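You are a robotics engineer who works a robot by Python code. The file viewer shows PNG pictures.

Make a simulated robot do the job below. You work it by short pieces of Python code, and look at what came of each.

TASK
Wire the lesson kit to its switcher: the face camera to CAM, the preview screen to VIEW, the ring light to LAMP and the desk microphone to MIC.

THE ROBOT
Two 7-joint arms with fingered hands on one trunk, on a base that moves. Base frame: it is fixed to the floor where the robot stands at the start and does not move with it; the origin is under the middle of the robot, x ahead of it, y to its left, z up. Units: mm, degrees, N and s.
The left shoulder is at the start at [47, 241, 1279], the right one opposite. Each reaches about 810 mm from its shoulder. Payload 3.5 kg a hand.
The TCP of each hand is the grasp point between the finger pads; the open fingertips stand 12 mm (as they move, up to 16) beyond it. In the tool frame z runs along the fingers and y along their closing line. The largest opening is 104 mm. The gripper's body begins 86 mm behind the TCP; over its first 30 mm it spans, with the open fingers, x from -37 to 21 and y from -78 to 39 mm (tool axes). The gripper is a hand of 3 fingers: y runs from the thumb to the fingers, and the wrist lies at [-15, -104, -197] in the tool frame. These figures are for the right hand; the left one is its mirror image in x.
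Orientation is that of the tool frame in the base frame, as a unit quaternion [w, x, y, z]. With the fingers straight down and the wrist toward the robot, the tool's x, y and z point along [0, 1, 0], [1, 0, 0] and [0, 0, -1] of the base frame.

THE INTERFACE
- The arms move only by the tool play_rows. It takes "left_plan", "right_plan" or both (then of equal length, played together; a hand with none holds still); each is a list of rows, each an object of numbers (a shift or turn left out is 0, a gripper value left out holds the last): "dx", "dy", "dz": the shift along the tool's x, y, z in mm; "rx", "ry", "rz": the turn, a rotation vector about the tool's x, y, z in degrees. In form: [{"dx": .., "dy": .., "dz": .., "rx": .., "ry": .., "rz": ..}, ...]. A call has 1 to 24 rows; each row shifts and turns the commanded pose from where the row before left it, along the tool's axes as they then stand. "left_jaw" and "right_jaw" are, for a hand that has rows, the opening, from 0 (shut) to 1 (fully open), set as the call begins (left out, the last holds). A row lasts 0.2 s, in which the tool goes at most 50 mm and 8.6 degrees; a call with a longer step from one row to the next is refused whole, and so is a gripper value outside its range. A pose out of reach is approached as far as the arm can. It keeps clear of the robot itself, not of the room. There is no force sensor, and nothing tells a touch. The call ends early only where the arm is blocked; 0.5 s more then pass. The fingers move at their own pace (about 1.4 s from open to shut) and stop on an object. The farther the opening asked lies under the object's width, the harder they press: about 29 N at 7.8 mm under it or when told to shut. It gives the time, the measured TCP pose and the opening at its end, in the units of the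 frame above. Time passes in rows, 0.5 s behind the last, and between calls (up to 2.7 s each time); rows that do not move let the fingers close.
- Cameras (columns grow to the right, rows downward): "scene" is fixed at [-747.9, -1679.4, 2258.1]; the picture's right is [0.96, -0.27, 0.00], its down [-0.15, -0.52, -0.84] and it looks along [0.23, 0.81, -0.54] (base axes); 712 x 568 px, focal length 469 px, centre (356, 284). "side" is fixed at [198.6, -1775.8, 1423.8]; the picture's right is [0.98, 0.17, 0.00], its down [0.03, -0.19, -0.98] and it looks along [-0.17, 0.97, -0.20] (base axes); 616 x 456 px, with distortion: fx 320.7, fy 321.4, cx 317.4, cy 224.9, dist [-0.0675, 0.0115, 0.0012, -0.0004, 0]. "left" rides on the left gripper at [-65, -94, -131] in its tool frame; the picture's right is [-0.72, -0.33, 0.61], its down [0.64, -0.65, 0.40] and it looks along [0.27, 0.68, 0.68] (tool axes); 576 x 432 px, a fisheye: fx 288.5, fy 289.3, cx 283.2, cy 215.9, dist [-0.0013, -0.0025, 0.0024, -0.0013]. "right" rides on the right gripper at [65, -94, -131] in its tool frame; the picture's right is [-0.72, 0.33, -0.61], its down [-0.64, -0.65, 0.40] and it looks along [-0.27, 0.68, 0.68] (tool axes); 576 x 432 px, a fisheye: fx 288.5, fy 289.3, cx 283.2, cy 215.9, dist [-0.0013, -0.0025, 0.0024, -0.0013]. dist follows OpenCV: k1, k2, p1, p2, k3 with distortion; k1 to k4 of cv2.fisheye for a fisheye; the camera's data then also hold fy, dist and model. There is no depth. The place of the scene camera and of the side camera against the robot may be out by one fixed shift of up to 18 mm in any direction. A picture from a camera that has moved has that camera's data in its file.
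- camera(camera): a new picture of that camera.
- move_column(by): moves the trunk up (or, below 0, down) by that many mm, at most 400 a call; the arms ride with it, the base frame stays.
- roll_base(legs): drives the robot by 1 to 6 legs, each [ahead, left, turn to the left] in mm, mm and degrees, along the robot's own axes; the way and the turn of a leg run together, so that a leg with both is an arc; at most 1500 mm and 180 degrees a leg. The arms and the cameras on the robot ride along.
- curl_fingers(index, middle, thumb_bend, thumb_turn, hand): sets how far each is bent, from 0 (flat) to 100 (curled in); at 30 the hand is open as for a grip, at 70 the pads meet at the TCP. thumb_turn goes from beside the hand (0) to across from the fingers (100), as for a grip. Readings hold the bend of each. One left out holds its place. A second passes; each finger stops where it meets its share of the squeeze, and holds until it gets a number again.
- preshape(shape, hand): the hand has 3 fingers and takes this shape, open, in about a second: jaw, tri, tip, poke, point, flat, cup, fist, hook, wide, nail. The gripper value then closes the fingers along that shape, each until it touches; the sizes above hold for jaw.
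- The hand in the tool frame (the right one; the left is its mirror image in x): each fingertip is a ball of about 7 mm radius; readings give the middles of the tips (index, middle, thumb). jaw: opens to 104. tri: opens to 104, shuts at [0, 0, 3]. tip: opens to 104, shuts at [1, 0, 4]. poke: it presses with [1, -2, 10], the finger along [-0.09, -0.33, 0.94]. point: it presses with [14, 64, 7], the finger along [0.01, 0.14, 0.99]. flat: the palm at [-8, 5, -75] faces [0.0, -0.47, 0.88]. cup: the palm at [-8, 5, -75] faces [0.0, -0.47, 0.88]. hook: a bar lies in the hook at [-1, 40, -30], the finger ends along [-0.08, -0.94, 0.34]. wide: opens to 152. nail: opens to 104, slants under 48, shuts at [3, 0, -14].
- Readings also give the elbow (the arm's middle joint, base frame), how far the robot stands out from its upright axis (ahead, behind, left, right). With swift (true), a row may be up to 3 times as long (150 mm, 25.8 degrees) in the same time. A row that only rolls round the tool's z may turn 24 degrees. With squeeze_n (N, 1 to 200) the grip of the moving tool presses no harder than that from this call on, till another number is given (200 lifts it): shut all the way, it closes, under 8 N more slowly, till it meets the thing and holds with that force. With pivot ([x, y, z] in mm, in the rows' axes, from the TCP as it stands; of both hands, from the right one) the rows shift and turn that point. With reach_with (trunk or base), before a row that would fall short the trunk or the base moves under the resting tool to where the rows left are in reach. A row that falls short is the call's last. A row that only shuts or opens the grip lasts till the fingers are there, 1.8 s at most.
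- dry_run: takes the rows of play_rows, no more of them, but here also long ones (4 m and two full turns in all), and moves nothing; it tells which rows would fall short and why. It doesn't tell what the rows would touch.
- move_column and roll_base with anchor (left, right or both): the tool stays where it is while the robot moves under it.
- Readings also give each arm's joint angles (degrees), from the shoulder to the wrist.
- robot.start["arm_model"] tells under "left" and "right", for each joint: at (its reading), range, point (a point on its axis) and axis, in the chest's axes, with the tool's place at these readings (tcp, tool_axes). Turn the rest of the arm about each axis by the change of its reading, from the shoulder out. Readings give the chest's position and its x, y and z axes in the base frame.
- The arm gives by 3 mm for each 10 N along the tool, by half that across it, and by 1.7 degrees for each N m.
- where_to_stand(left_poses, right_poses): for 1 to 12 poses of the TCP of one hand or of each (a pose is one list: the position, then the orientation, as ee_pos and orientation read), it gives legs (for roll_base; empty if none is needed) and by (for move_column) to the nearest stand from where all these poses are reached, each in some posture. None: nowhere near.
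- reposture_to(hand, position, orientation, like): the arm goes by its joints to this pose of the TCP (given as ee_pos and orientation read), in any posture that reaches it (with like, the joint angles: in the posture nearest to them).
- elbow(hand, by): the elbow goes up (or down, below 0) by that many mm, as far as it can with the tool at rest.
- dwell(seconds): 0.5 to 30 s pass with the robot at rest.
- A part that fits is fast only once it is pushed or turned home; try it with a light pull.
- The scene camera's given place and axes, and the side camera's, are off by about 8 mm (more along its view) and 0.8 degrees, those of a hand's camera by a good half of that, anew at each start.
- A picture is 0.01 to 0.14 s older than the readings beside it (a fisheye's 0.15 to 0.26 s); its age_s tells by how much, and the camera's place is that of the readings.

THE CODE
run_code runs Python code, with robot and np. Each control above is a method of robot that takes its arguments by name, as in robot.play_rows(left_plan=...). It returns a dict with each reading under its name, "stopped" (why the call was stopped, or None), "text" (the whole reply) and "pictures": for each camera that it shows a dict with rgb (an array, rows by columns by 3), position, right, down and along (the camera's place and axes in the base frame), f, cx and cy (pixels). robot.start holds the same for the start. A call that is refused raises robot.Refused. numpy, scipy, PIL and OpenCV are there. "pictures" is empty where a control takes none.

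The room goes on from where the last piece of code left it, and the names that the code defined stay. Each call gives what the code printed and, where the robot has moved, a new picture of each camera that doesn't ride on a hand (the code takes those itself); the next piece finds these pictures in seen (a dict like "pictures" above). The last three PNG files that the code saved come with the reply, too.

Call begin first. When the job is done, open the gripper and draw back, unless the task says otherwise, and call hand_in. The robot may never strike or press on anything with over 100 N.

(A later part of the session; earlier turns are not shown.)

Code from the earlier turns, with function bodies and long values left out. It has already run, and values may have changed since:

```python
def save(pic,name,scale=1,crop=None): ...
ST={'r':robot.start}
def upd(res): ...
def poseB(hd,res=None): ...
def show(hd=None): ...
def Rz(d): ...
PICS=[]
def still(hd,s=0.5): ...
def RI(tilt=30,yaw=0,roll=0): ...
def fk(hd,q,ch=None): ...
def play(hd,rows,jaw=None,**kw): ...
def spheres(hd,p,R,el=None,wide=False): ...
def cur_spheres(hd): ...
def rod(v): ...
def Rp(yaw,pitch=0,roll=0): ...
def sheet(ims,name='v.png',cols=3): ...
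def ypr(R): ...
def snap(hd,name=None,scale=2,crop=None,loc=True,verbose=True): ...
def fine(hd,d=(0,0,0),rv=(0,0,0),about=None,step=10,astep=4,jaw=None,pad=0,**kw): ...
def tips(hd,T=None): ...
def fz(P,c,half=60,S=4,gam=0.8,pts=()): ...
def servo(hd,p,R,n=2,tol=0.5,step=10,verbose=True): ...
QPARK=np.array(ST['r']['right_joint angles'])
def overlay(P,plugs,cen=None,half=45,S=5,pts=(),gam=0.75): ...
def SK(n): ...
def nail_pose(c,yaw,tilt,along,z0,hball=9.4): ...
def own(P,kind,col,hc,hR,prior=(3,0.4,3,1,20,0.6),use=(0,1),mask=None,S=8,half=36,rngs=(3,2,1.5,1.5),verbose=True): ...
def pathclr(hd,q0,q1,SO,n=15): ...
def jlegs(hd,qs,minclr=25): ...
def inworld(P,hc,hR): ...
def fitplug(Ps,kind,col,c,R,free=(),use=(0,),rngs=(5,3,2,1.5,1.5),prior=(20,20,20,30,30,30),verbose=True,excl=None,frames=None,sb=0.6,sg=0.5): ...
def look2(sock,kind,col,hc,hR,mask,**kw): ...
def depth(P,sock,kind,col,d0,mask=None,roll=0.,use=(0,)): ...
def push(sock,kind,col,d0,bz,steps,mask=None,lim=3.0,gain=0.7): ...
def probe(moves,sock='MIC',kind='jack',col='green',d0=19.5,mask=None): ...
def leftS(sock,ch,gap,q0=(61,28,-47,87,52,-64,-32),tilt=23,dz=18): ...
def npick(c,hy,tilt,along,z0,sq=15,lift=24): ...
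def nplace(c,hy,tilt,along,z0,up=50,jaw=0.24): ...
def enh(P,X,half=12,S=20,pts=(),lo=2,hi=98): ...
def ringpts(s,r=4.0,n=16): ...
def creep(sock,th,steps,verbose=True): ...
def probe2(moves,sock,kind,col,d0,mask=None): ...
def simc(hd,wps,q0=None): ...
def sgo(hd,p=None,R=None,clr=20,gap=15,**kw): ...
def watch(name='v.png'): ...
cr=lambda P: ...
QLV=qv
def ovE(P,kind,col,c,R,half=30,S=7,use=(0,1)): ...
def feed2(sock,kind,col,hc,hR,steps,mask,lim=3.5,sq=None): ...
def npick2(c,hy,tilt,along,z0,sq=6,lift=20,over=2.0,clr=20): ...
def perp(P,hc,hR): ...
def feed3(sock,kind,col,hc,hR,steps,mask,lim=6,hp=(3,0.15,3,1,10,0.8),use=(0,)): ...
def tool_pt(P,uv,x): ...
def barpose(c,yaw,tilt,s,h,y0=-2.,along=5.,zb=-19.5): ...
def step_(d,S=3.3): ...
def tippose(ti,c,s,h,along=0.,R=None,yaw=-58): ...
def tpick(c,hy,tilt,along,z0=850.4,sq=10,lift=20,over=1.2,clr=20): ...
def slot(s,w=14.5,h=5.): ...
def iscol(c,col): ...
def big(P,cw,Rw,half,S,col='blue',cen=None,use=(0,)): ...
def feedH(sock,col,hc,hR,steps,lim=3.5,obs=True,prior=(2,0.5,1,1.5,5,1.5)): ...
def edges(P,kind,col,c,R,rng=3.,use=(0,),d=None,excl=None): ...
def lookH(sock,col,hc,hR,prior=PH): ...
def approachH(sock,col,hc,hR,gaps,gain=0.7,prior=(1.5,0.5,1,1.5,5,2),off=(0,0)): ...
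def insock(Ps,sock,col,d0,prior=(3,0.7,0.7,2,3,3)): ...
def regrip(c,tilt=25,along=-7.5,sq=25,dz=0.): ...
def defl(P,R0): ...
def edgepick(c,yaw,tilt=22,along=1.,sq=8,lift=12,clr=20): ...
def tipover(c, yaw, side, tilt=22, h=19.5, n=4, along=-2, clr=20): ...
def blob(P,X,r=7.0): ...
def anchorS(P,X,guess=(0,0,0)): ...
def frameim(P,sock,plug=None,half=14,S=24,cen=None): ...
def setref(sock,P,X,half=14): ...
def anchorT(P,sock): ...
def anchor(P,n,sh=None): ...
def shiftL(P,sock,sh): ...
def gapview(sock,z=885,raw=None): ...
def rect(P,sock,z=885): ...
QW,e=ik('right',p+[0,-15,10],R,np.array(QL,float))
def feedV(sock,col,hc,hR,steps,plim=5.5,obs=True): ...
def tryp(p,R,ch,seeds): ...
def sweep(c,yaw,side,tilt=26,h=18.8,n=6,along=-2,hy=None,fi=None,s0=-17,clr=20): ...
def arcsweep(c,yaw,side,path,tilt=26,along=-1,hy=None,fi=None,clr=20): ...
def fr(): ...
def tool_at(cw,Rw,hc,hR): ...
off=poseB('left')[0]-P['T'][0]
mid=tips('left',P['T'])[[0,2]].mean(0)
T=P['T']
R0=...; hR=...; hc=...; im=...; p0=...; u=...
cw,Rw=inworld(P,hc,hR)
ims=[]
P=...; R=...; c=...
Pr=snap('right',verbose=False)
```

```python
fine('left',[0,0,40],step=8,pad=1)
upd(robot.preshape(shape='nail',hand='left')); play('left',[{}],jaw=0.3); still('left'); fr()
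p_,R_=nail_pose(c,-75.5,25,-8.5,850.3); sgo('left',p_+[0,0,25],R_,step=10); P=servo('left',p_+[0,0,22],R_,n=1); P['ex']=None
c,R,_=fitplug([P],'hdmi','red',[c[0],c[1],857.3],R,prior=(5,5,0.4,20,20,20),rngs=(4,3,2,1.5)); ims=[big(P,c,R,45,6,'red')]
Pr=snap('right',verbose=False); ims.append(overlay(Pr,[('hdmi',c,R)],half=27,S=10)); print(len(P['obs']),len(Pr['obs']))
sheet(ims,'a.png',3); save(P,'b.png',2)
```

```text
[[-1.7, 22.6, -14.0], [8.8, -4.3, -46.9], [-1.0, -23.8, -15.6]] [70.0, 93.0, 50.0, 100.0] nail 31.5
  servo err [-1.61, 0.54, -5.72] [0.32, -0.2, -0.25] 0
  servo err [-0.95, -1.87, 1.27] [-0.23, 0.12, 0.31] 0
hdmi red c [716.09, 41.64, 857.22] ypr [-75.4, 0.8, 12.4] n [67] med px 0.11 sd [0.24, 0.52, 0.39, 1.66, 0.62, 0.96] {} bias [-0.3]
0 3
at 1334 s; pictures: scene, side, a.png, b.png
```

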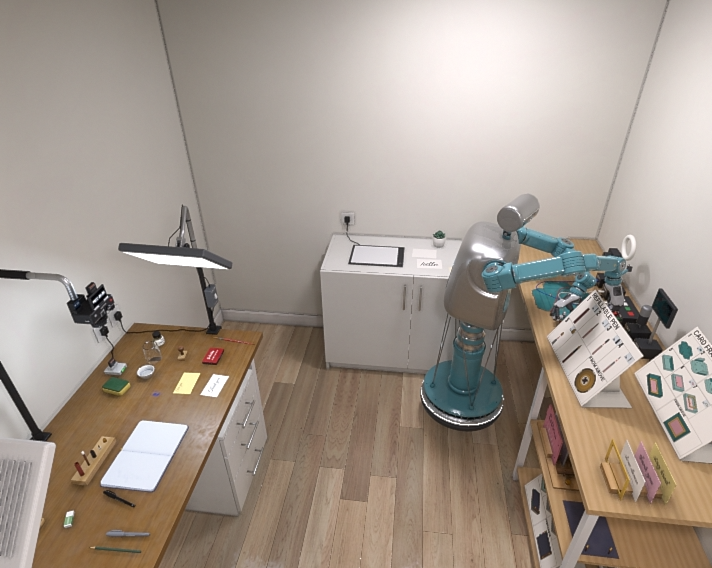

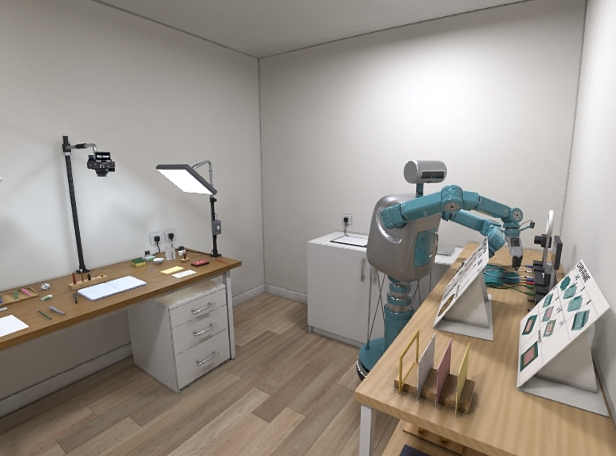

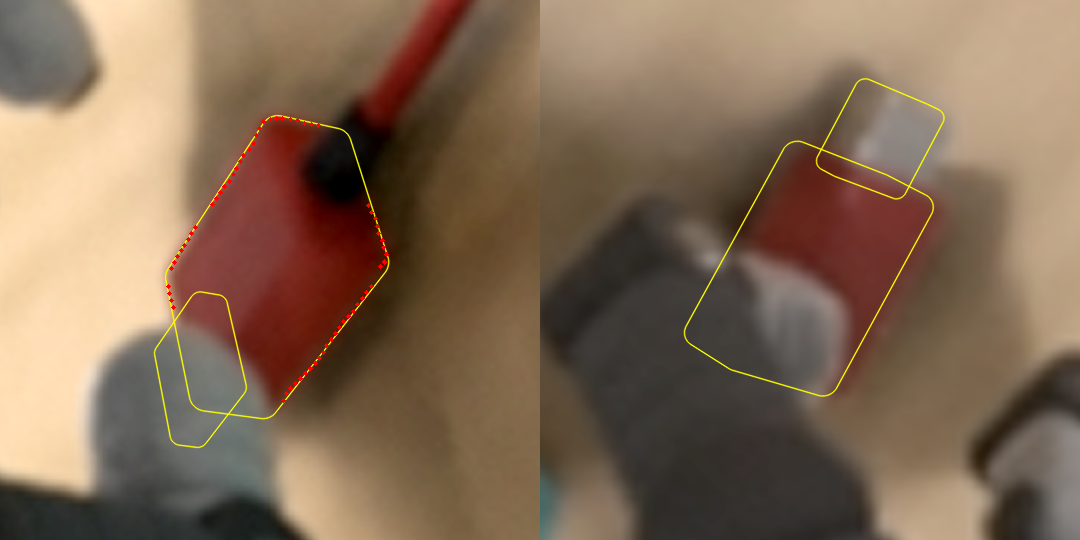

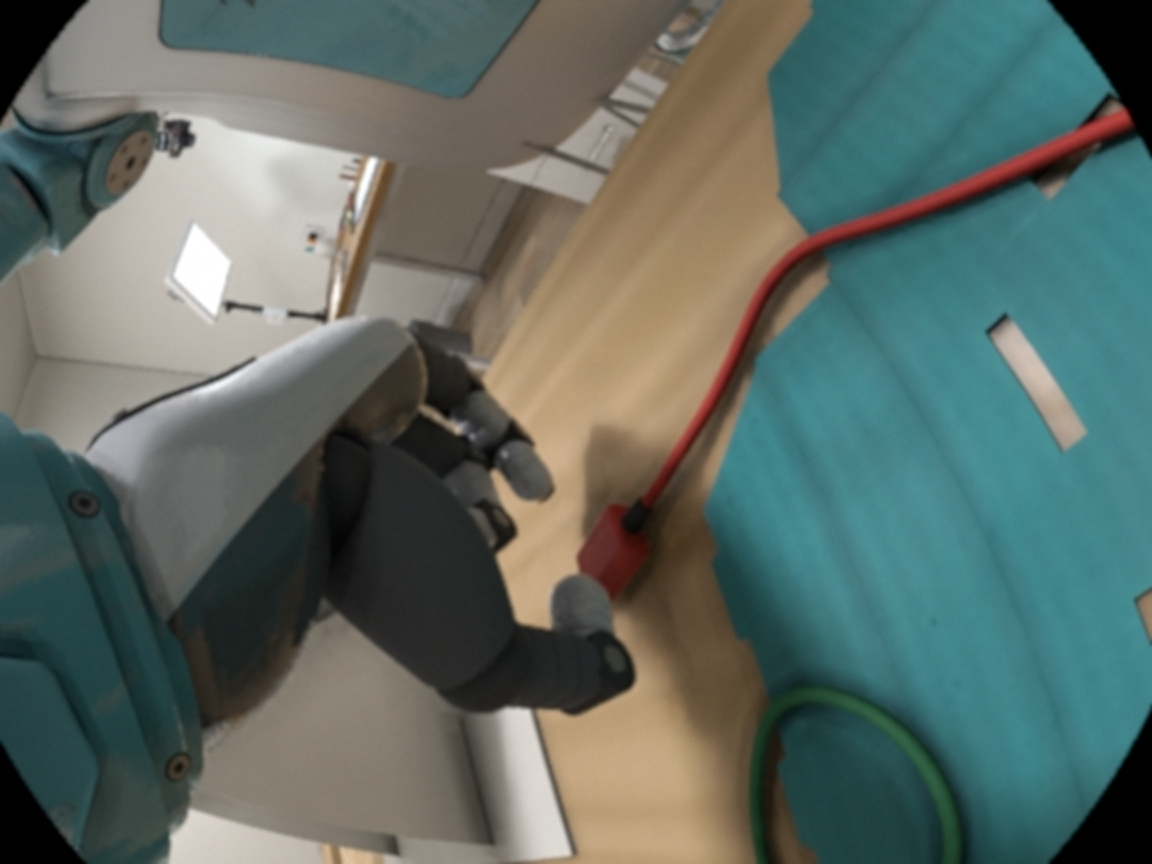

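```python
p_,R_=nail_pose([715.5,40.5,0],-75.5,25,-8.0,850.3)
servo('left',p_+[0,0,10],R_,n=1,verbose=False); P=servo('left',p_+[0,0,3.5],R_,n=2,step=5); P['ex']=None
c,R,_=fitplug([P],'hdmi','red',[716,41,857.4],R,prior=(5,5,0.3,20,20,20),rngs=(4,3,2,1.5)); ims=[big(P,c,R,45,6,'red')]
print(((tips('left',P['T'])-c)@Rz(ypr(R)[0])).round(1).tolist(),tips('left',P['T'])[:,2].round(1))
Pr=snap('right',verbose=False); ims.append(overlay(Pr,[('hdmi',c,R)],half=36,S=7.5,pts=tips('left',P['T'])[[0,2]]))
sheet(ims,'a.png',3)
```

```text
servo err [1.12, 0.4, -6.3] [0.25, 0.23, -0.04] 0
  servo err [-1.05, -0.48, 0.57] [-0.2, -0.35, -0.09] 0
  servo err [1.48, -0.28, -0.25] [0.22, 0.25, -0.09] 0
hdmi red c [715.2, 41.92, 857.38] ypr [-75.4, -0.7, 10.2] n [55] med px 0.13 sd [0.25, 0.48, 0.3, 1.49, 0.69, 0.99] {} bias [-0.0]
[[-6.5, -25.1, 5.8], [-11.1, 1.7, 40.2], [-6.6, 21.3, 7.7]] [863.2 897.6 865.1]
at 1336 s; pictures: scene, side, a.png
```

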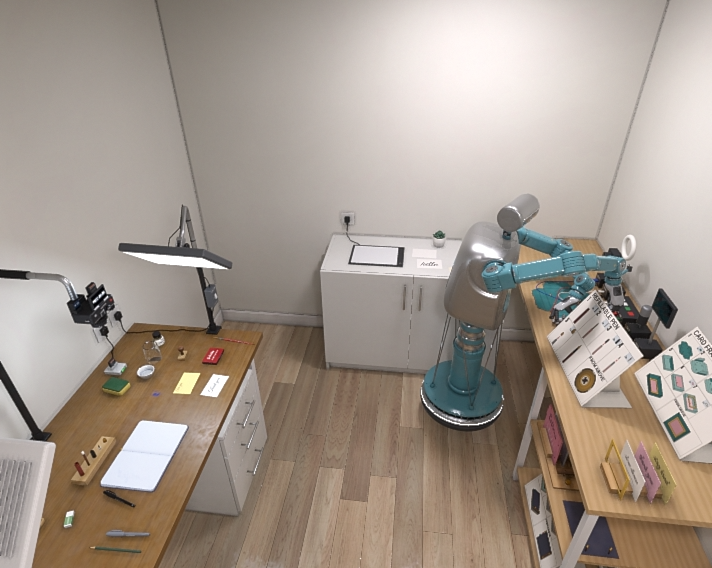

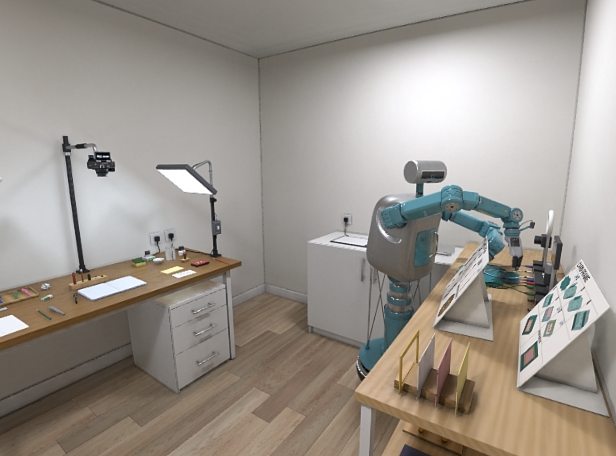

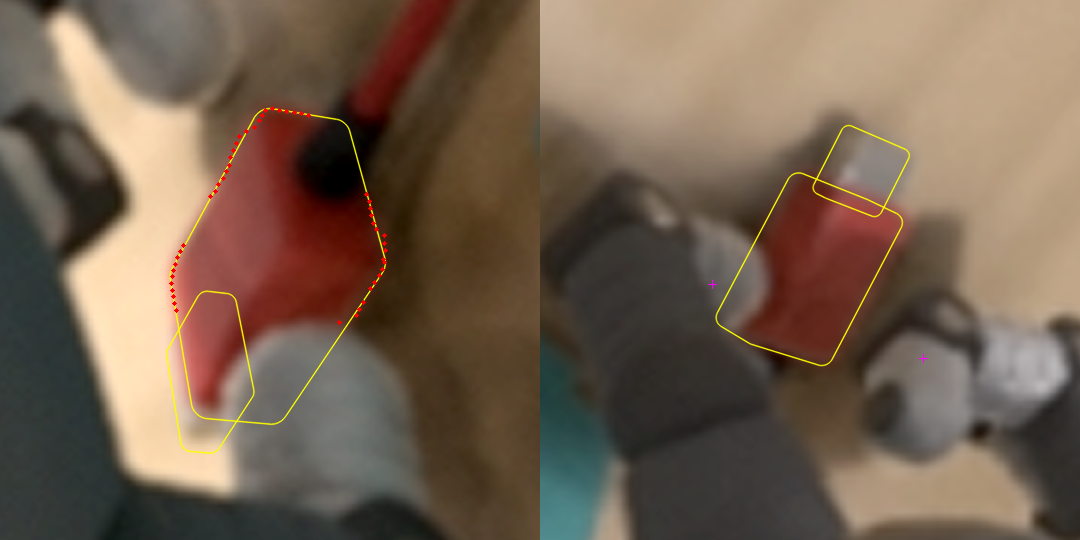

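```python
fine('left',Rz(-75.5)@[-1.3,1.5,-2.5],step=2,pad=1); P=snap('left',verbose=False); print(((tips('left',P['T'])-c)@Rz(-75.4)).round(1).tolist(),tips('left',P['T'])[:,2].round(1))
fine('left',[0,0,-2.6],step=2,pad=1); P=snap('left',verbose=False); print(tips('left',P['T'])[:,2].round(1)); ims=[fz(P,c,half=45,S=6)]
play('left',[{}],jaw=0.,squeeze_n=8); still('left'); fr(); P=snap('left',verbose=False); T=P['T']; hc,hR=T[1].T@(c-[0,0,1]-T[0]),T[1].T@Rp(-75.4,0,4); ims.append(fz(P,c,half=45,S=6))
fine('left',[0,0,22],step=7,pad=1); P=snap('left',verbose=False); fr()
hc,hR,im=own(P,'hdmi','red',hc,hR,prior=(3,2,3,10,10,10),use=(0,),rngs=(4,3,2,1.5),S=7.5); ims.append(im)
cw,Rw=inworld(P,hc,hR); print(((tips('left',P['T'])-cw)@Rw).round(1).tolist())
sheet(ims,'a.png',3)
```

```text
[[-6.5, -23.5, 3.9], [-11.1, 3.3, 38.1], [-6.6, 22.9, 5.7]] [861.2 895.5 863.1]
[858.5 892.8 860.3]
[[-3.4, 13.8, -14.1], [8.7, -4.3, -54.1], [-2.2, -17.7, -15.3]] [73.0, 98.0, 50.0, 100.0] nail 16.2
[[-3.0, 13.3, -13.6], [8.7, -4.3, -54.1], [-2.1, -16.9, -15.2]] [73.0, 98.0, 50.0, 100.0] nail 14.6
own 1177 hc [4.4, -0.83, -6.54] u [0.887, -0.025, 0.462] | world ypr [-73.9, -2.3, 3.3] tip [721.78, 17.65, 873.54] n 37
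[[-10.2, -13.7, 3.6], [-18.1, 6.3, 43.9], [-9.4, 16.5, 3.8]]
at 1341 s; pictures: scene, side, a.png
```

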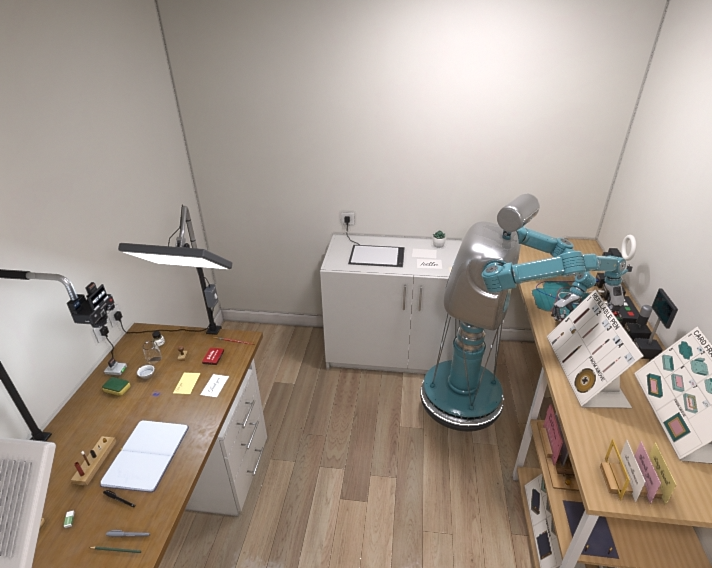

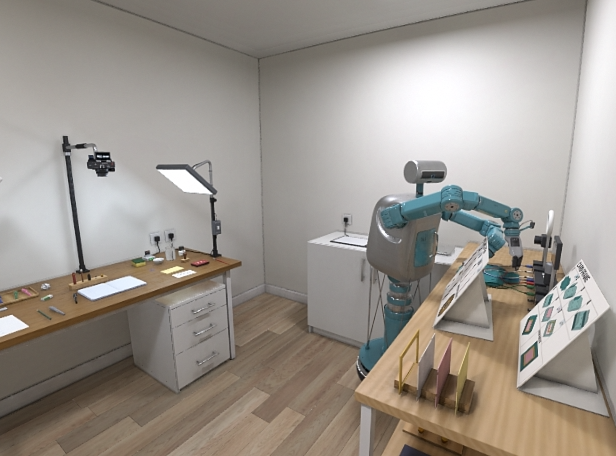

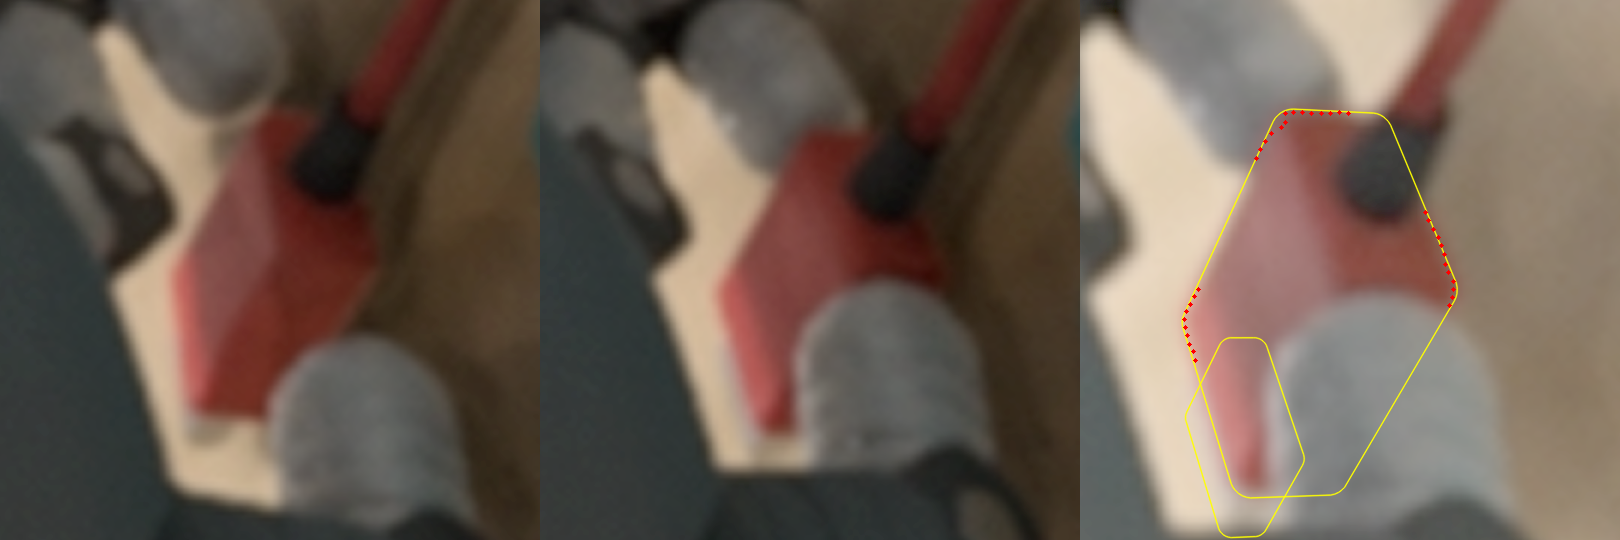

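```python
fine('left',[0,0,-13],step=6,pad=1); ims=[]
for sq in (15,22):
    play('left',[{},{},{}],jaw=0.,squeeze_n=sq); still('left'); fr(); P=snap('left',verbose=False)
    hc,hR,im=own(P,'hdmi','red',hc,hR,prior=(2,1,2,10,10,10),use=(0,),rngs=(3,2,1.5),S=7.5); ims.append(im)
    cw,Rw=inworld(P,hc,hR); print(((tips('left',P['T'])-cw)@Rw).round(1).tolist())
Pr=snap('right',verbose=False); ims.append(overlay(Pr,[('hdmi',cw,Rw)],half=36,S=7.5))
sheet(ims,'a.png',3)
```

```text
[[-3.0, 13.3, -13.6], [9.4, -3.0, -57.9], [-2.1, -16.9, -15.2]] [73.0, 100.0, 50.0, 100.0] nail 14.0
own 1178 hc [4.29, -0.67, -6.54] u [0.89, -0.012, 0.455] | world ypr [-74.7, -1.7, 3.5] tip [721.38, 17.16, 863.4] n 51
[[-9.9, -13.7, 3.8], [-18.8, 5.3, 47.8], [-9.4, 16.6, 3.9]]
[[-4.5, 14.3, -12.2], [9.4, -3.0, -57.9], [-3.6, -17.4, -14.6]] [73.0, 100.0, 50.0, 100.0] nail 14.7
own 1179 hc [3.99, -0.45, -6.53] u [0.884, 0.012, 0.466] | world ypr [-76.1, -2.5, 3.3] tip [720.53, 17.22, 862.9] n 52
[[-10.0, -14.8, 1.9], [-19.2, 4.9, 47.8], [-10.7, 17.0, 2.7]]
at 1344 s; pictures: scene, side, a.png
```

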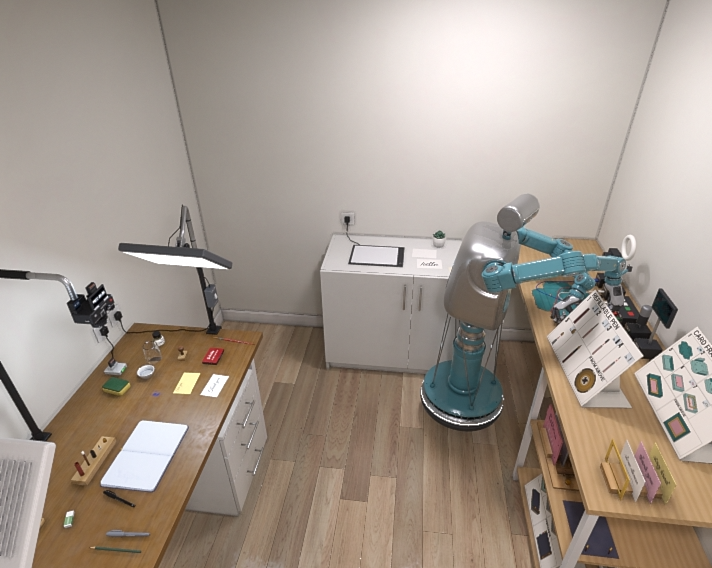

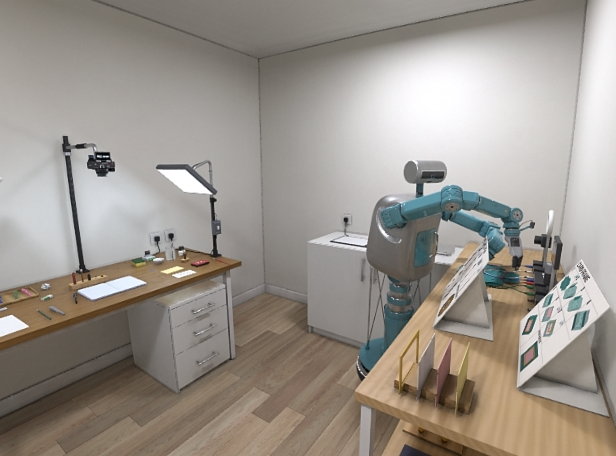

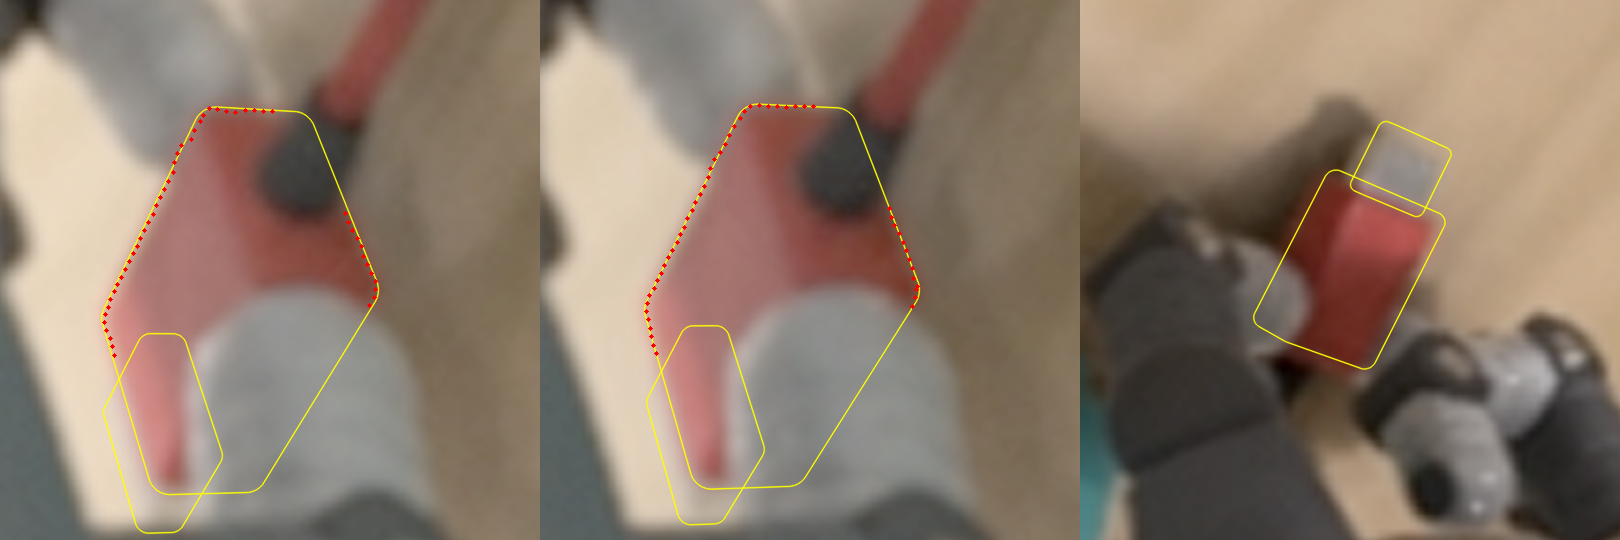

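```python
fine('left',[0,5,35],step=8)
w1=(np.array([790,95,915.]),RI(26,-40)); p2,R2_=tool_at([905,128,905],Rp(0,0,0),hc,hR); print(p2,ypr(R2_@RI(25,0).T),simc('left',[w1,(p2,R2_)]))
sgo('left',*w1,step=12,astep=3); sgo('left',p2,R2_,step=12,astep=3); fr()
hc,hR,ims,tip,Pl,Pr=lookH('VIEW','red',hc,hR,prior=(3,2,3,5,5,5)); print(list(Pl['obs']),list(Pr['obs']))
sheet(ims,'a.png',2); sheet([np.asarray(Pl['rgb']),np.asarray(Pr['rgb'])],'b.png',2)
```

```text
[904.5 127.1 897.4] [0.9, 2.8, -3.1] (0.004213891520470388, (70, 'sw', 11), np.float64(51.052387429575234), array([ 81.6,  39.1, -81.9, 103.4,  56.6, -45.2, -12.9]))
[[-3.7, 14.4, -13.5], [9.4, -3.0, -57.9], [-3.6, -17.4, -14.6]] [73.0, 100.0, 50.0, 100.0] nail 14.7
both t 1351.5 hc [3.34, -1.39, -7.72] u [0.892, -0.002, 0.453] | ypr [0.8, 1.2, -0.1] tip [-48.72, 7.38, 28.25] [37, 49] w 14.7
['wCAM', 'btn1'] ['btn1', 'btn2', 'btn3']
at 1351 s; pictures: scene, side, a.png, b.png
```

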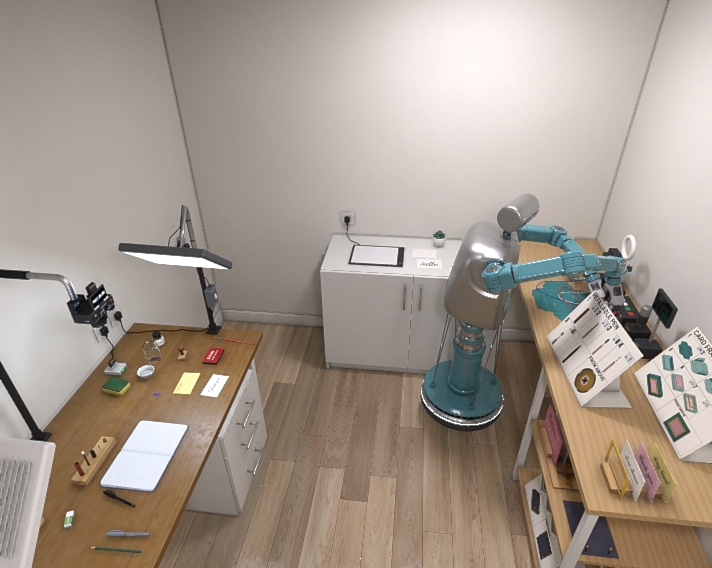

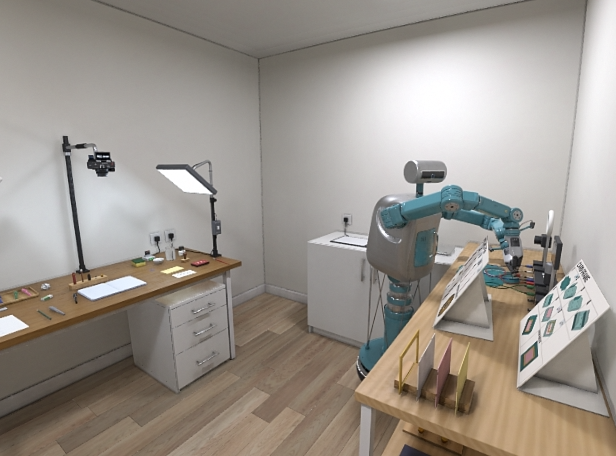

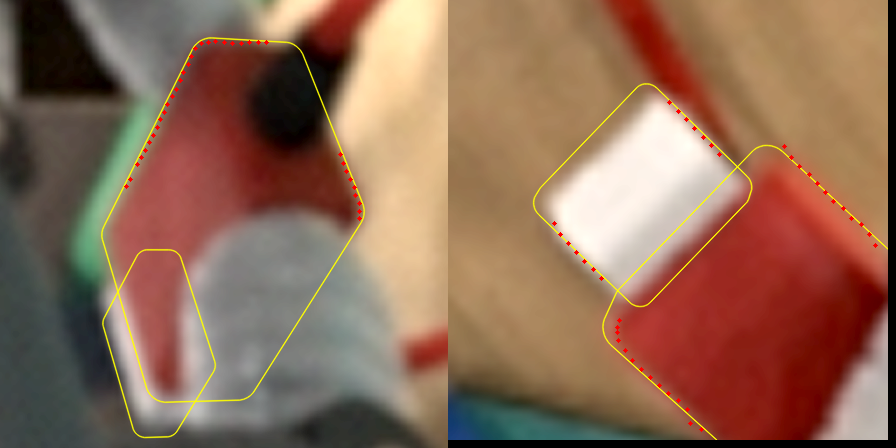

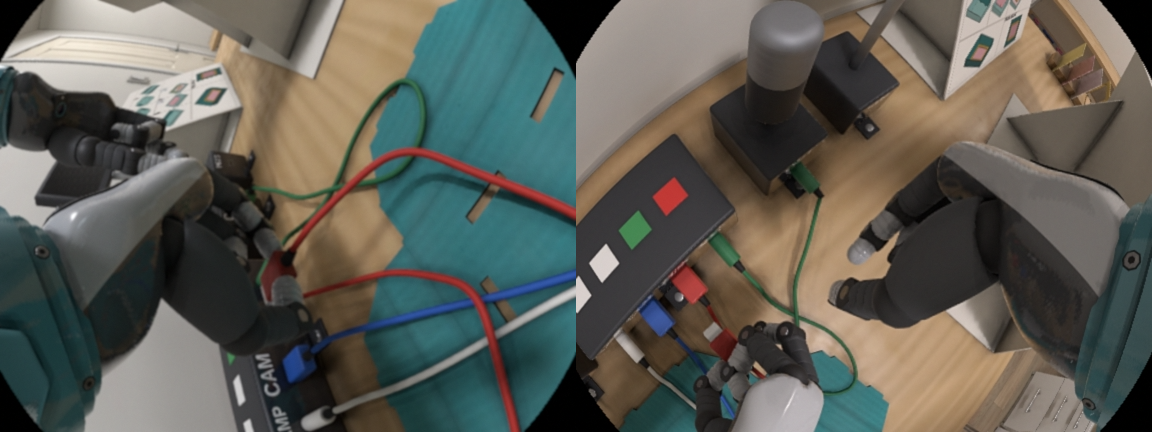

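```python
pairs=[(Pl,Pr)]; allims=[]; H=[(hc.copy(),hR.copy())]
for cwt,yw in (((918,118,915),0),((915,105,918),-22),((912,112,912),15)):
    p2,R2_=tool_at(cwt,Rp(yw,0,0),hc,hR); sgo('left',p2,R2_,step=8,astep=3,clr=20,gap=20); still('left')
    h1,R1_,ims,tip,Pl,Pr=lookH('VIEW','red',hc,hR,prior=(2,2,2,4,4,4)); print(list(Pl['obs']),list(Pr['obs']), (h1+R1_[:,0]*23.75).round(2)); pairs.append((Pl,Pr)); allims+=ims; H.append((h1,R1_))
print((H[0][0]+H[0][1][:,0]*23.75).round(2))
sheet(allims,'a.png',4)
```

```text
both t 1352.9 hc [3.12, -1.89, -7.84] u [0.883, 0.038, 0.469] | ypr [-2.5, -0.8, 0.4] tip [-35.21, -3.2, 34.82] [42, 49] w 14.7
['wCAM', 'btn1'] ['btn1', 'btn2', 'btn3'] [24.1 -1.   3.3]
both t 1355.4 hc [3.11, -1.22, -8.42] u [0.913, 0.031, 0.408] | ypr [-23.7, 2.9, -2.1] tip [-39.06, -27.02, 40.81] [37, 57] w 14.7
['wVIEW', 'btn3'] ['btn1', 'btn2', 'btn3'] [24.8 -0.5  1.3]
both t 1359.2 hc [2.98, -2.05, -7.75] u [0.908, -0.011, 0.419] | ypr [16.1, 2.0, -3.9] tip [-42.74, -1.07, 32.39] [33, 32] w 14.6
['wCAM', 'btn1'] ['btn1', 'btn2', 'btn3'] [24.5 -2.3  2.2]
[24.5 -1.4  3. ]
at 1359 s; pictures: scene, side, a.png
```

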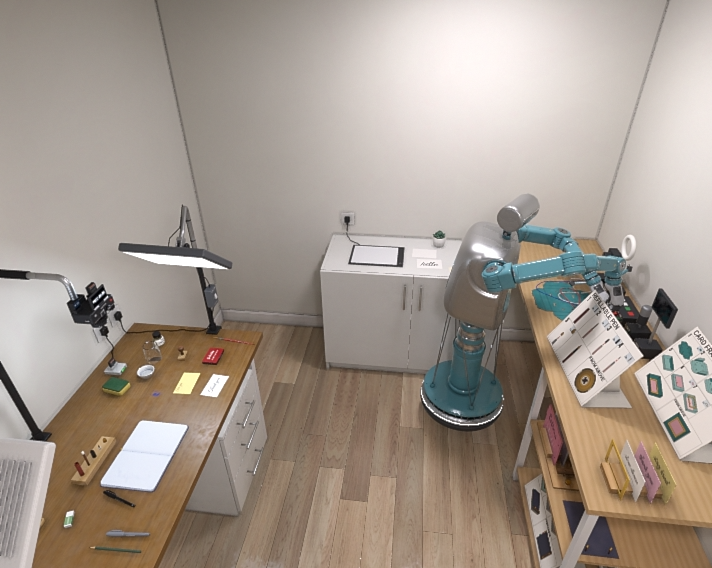

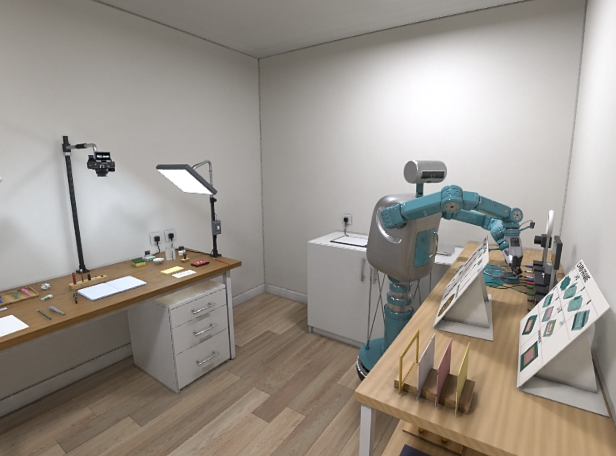

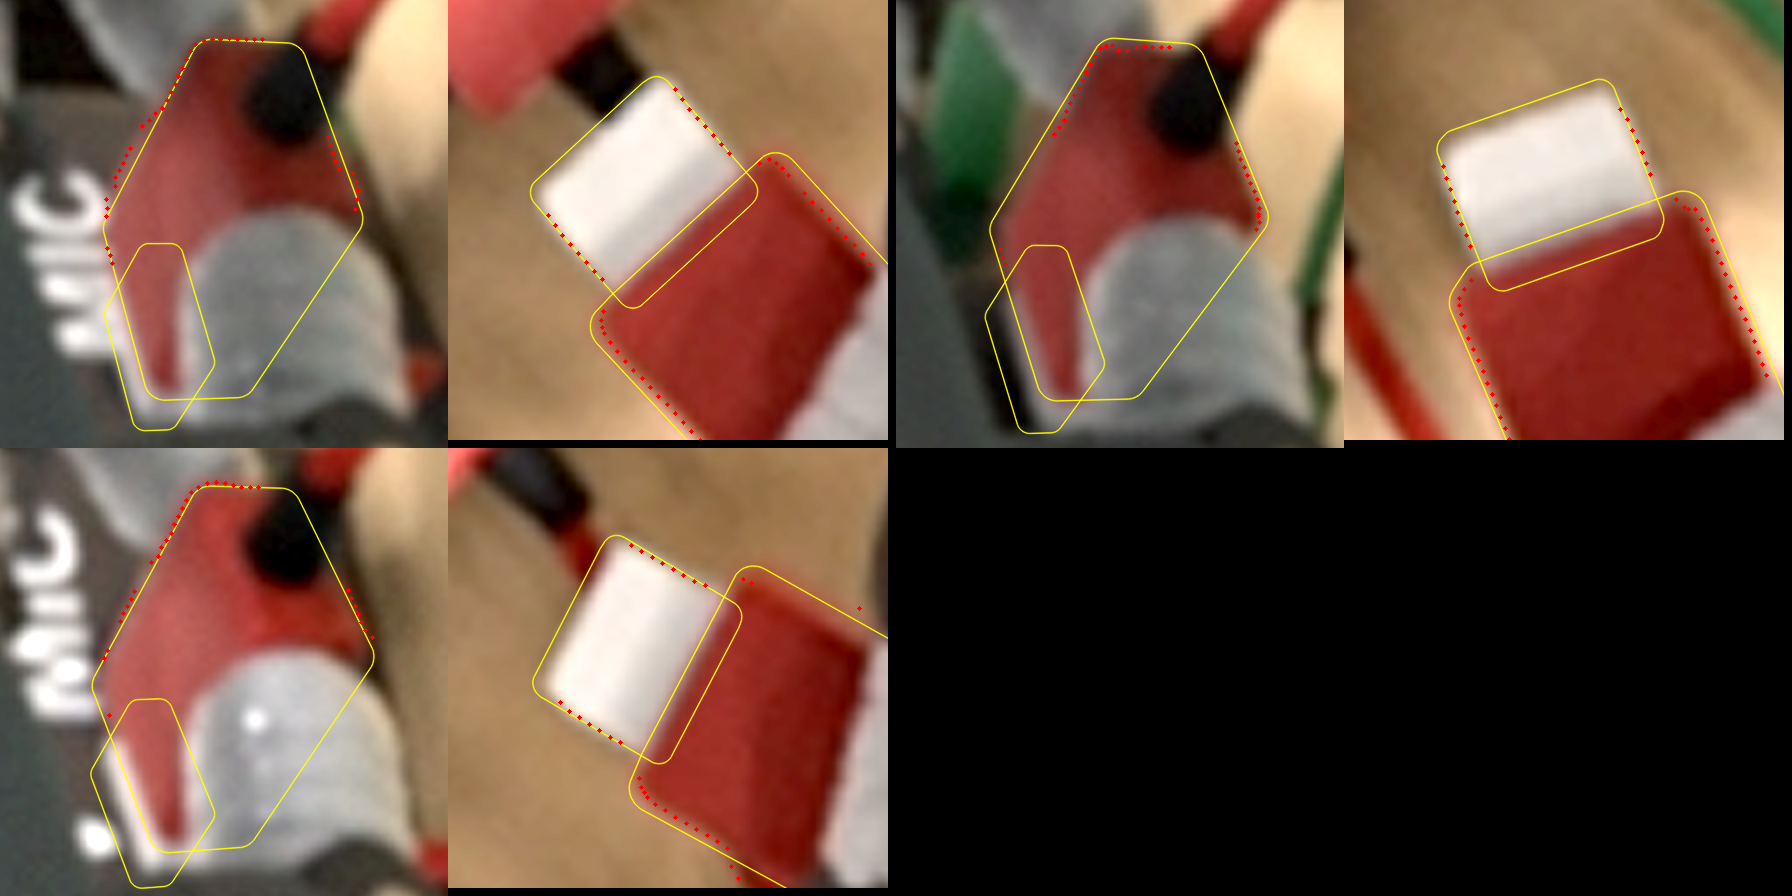

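```python
Ps=[];Fr=[]
for Pl_,Pr_ in pairs:
    Ps+=[Pl_,Pr_]; Fr+=[Pl_['T'],Pl_['T']]
Q=PICS[1179]; Q['ex']=None; Ps.append(Q); Fr.append(Q['T'])
hcJ,hRJ,_=fitplug(Ps,'hdmi','red',hc,hR,frames=Fr,prior=(3,3,3,5,5,5),use=(0,1),rngs=(3,2,1.5,1.5))
print((hcJ+hRJ[:,0]*23.75).round(2),hRJ.round(3).tolist(),ypr(hRJ.T@RI(25,0).T))
ims=[]
for Q,T in zip(Ps,Fr):
    cw,Rw=T[0]+T[1]@hcJ,T[1]@hRJ
    ims.append(big(Q,cw,Rw,32,6,'red',use=(0,1)) if Q['hand']=='left' else big(Q,cw,Rw,24,8,'red',cen=cw+Rw[:,0]*12,use=(0,1)))
sheet(ims,'a.png',5)
# template from the OUT insertion
ims=[frameim(PICS[i],'OUT',half=16,S=14) for i in (849,852,854,857,859,861) if PICS[i]['hand']=='left']
print([(i,(PICS[i]['T'][0]-SK('OUT')).round(1).tolist(),list(PICS[i]['obs'])) for i in range(845,876) if PICS[i]['hand']=='left'])
sheet(ims,'b.png',3)
```

```text
hdmi red c [3.04, -1.37, -8.17] ypr [1.4, 26.2, -179.2] n [38, 50, 43, 45, 50, 57, 29, 19, 54] med px 0.2 sd [0.08, 0.05, 0.1, 0.73, 0.36, 0.25] {} bias [-0.8, -0.2, -0.7, -0.8, -0.6, -0.7, -0.5, -0.0, -0.8]
[24.3 -0.9  2.3] [[0.897, 0.03, 0.441], [0.022, -0.999, 0.024], [0.442, -0.012, -0.897]] [1.3, 1.2, -1.4]
[(845, [-82.1, 29.1, -12.1], []), (846, [-82.0, 29.1, -12.0], []), (848, [-46.4, -0.0, -7.0], ['wVIEW']), (849, [-31.9, -0.0, -8.3], ['wMIC']), (850, [-31.8, -0.2, -7.8], ['wMIC']), (852, [-26.2, -2.0, -8.9], ['wLAMP', 'wVIEW']), (854, [-24.9, -1.0, -7.2], ['wLAMP', 'wVIEW']), (856, [-24.9, -1.0, -7.2], ['wLAMP', 'wVIEW']), (857, [-23.9, -0.1, -7.0], ['wLAMP', 'wVIEW']), (859, [-22.8, -1.2, -7.6], ['wLAMP']), (861, [-21.7, -0.4, -6.9], ['wVIEW']), (863, [-20.3, -0.4, -6.5], ['wLAMP', 'wCAM']), (865, [-18.5, -0.4, -6.5], ['wLAMP']), (867, [-17.4, -0.5, -6.3], ['wLAMP']), (869, [-17.5, -0.5, -6.3], ['wLAMP']), (870, [-16.2, -0.3, -6.2], ['wLAMP']),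 (871, [-16.6, -1.0, -6.5], ['wLAMP']), (872, [-16.1, -1.5, -6.7], ['wLAMP', 'wVIEW']), (873, [-16.1, -1.2, -6.6], ['wLAMP']), (874, [-14.9, -1.0, -6.7], ['wLAMP'])]
at 1359 s; pictures: a.png, b.png
```

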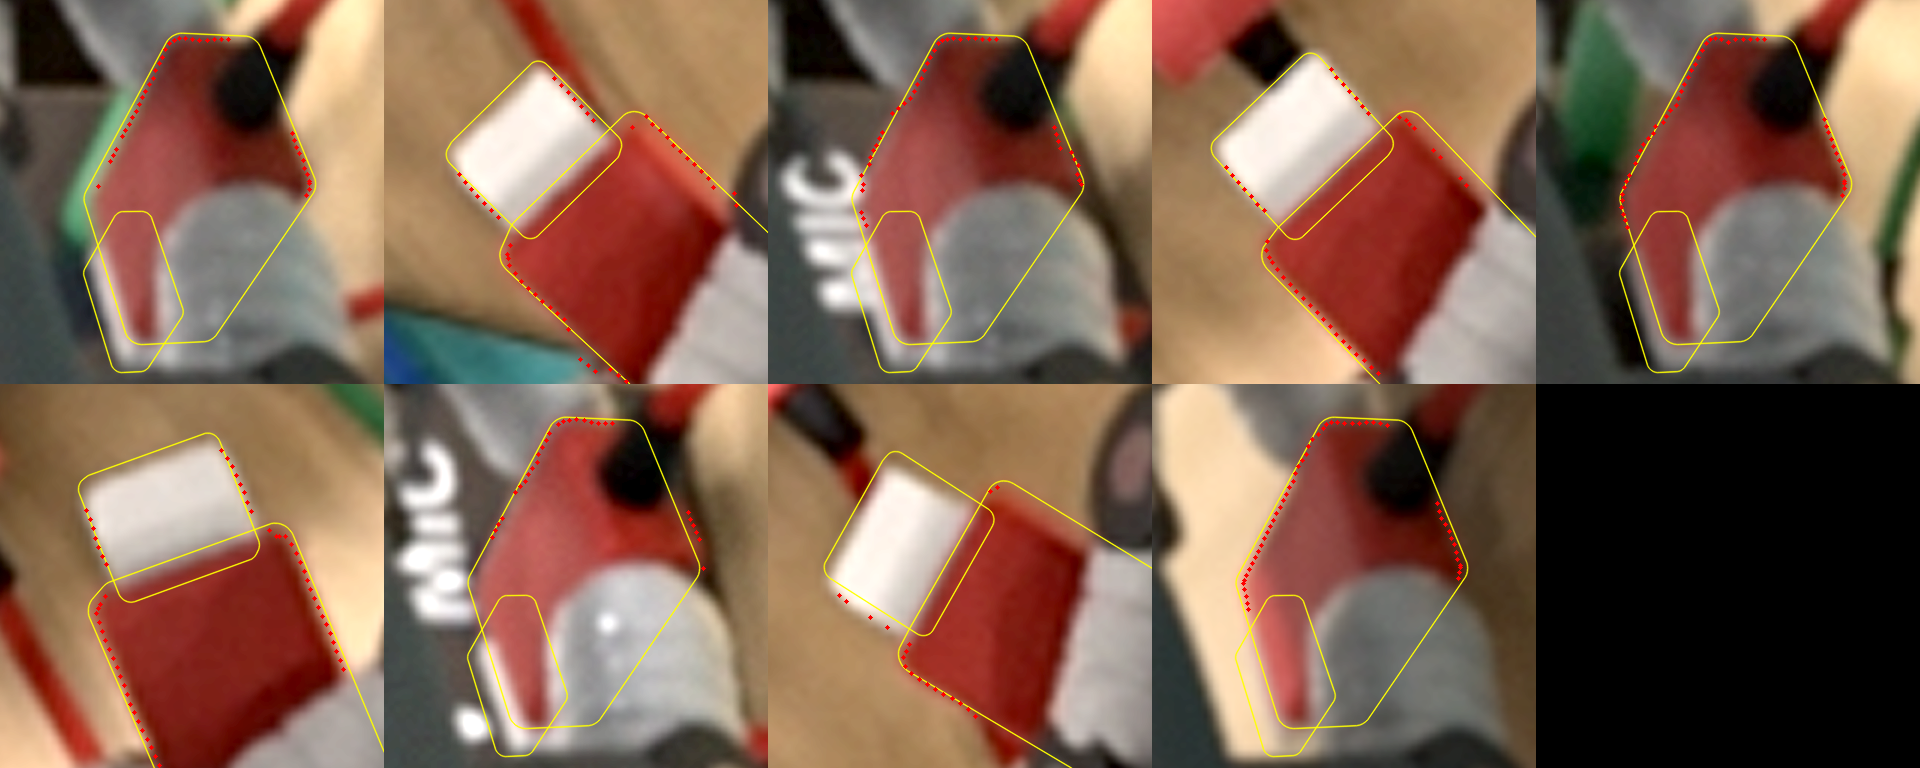

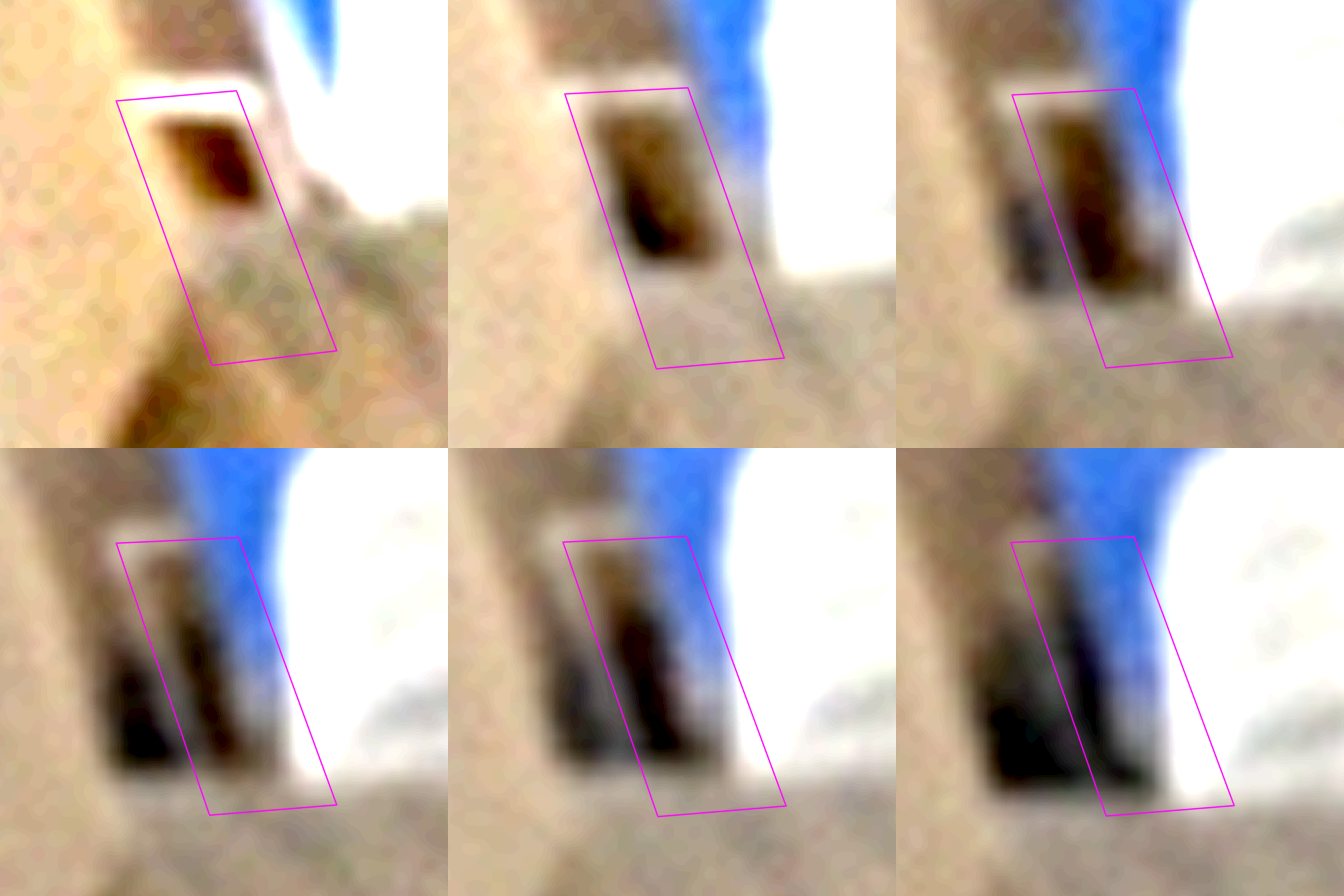

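```python
hc,hR=hcJ.copy(),hRJ.copy()
p2,R2_=tool_at([885,150,920],Rp(-5,0,0),hc,hR); sgo('left',p2,R2_,step=10,astep=3); 
qc=np.array(ST['r']['right_joint angles']); SO=cur_spheres('left')
print(qc,pathclr('right',qc,(QLV+QW)/2,SO),pathclr('right',(QLV+QW)/2,QLV,SO),pathclr('right',QLV,QPARK,SO))
```

```text
[ 125.1   -1.3 -127.5   64.8  116.5  -72.9  122.4] (55, 10) (62, -2) (89, 15)
at 1361 s; pictures: scene, side
```

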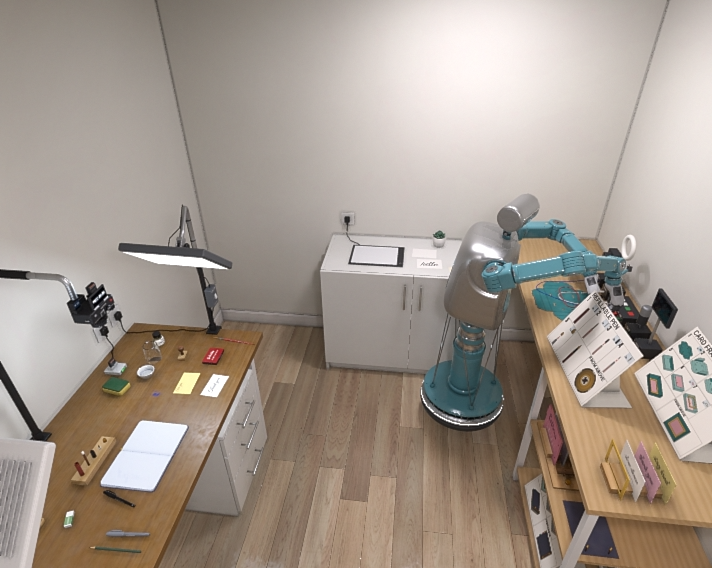

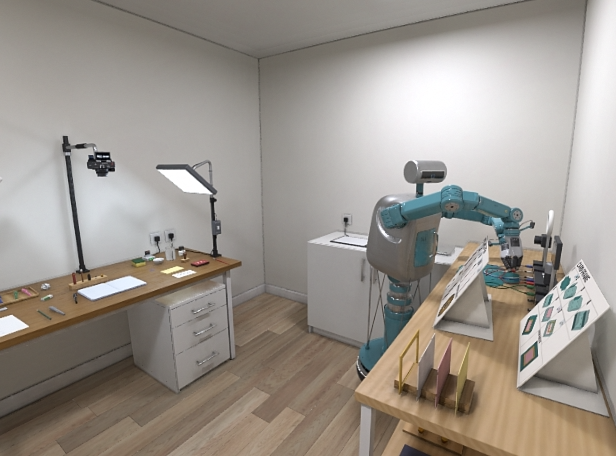

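```python
for cwt,yw in (([870,215,925],-5),([860,240,930],-10),([850,220,930],-30),([900,230,935],0)):
    p2,R2_=tool_at(cwt,Rp(yw,0,0),hc,hR); e,w,g,q=simc('left',[(p2,R2_)]); SO=spheres('left',p2,R2_,fk('left',q)[2][3])
    print(cwt,yw,round(e,1),w,round(g),pathclr('right',qc,(QLV+QW)/2,SO),pathclr('right',(QLV+QW)/2,QLV,SO),pathclr('right',QLV,QPARK,SO))
```

```text
[870, 215, 925] -5 0.0 (96, 'sw', 11) 98 (55, 66) (62, 43) (89, 51)
[860, 240, 930] -10 0.0 (96, 'sw', 11) 97 (55, 93) (62, 62) (89, 64)
[850, 220, 930] -30 0.0 (94, 'sw', 11) 89 (55, 85) (62, 54) (89, 55)
[900, 230, 935] 0 0.0 (81, 'sw', 11) 88 (55, 81) (62, 63) (89, 69)
at 1361 s; pictures: none, as the robot has not moved
```

```python
p2,R2_=tool_at([880,228,930],Rp(-8,0,0),hc,hR); sgo('left',p2,R2_,step=10,astep=3)
jlegs('right',[(QLV+QW)/2,QLV,QPARK],minclr=30); show(); fr()
P=snap('left','a.png',2)
```

```text
[ 124.    6. -115.   82.  105.  -64.  103.] [123.5, 7.2, -112.6, 82.8, 102.9, -65.4, 103.8] (56, 78) [('board1_8', (56, 'fore'))]
[ 125.   14. -101.  101.   93.  -55.   85.] [124.7, 14.2, -101.8, 100.9, 92.4, -54.6, 85.3] (60, 53) [('board1_8', (97, 'fore'))]
[108.  42. -80. 133.  69. -44.  42.] [107.5, 42.2, -80.0, 132.6, 69.2, -44.3, 41.2] (89, 57) [('board1_8', (101, 3))]
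left B [878.7 225.  918.7] x [0.895, -0.095, 0.436] y [-0.118, -0.993, 0.026] z [0.431, -0.075, -0.899] w 14.1 J [90.1, 58.2, -89.3, 113.2, 80.4, -40.0, -35.0] elbow [ 695.4  590.6 1123.6]
right B [ 721.   108.9 1101.9] x [-0.77, 0.638, 0.004] y [0.581, 0.698, 0.419] z [0.264, 0.325, -0.908] w 14.1 J [107.5, 42.2, -80.0, 132.6, 69.2, -44.3, 41.2] elbow [ 536.2 -302.7 1194.6]
t 1366.9 baseB [326.  185.9] hdg -13.7 chest [ 384.5  170.7 1161.8] tilt 9.6 [-253.0, 502.0]
[[-2.8, 13.3, -13.7], [9.4, -3.0, -57.9], [-2.3, -15.6, -14.8]] [73.0, 100.0, 50.0, 100.0] nail 14.1
at 1367 s; pictures: scene, side, a.png
```

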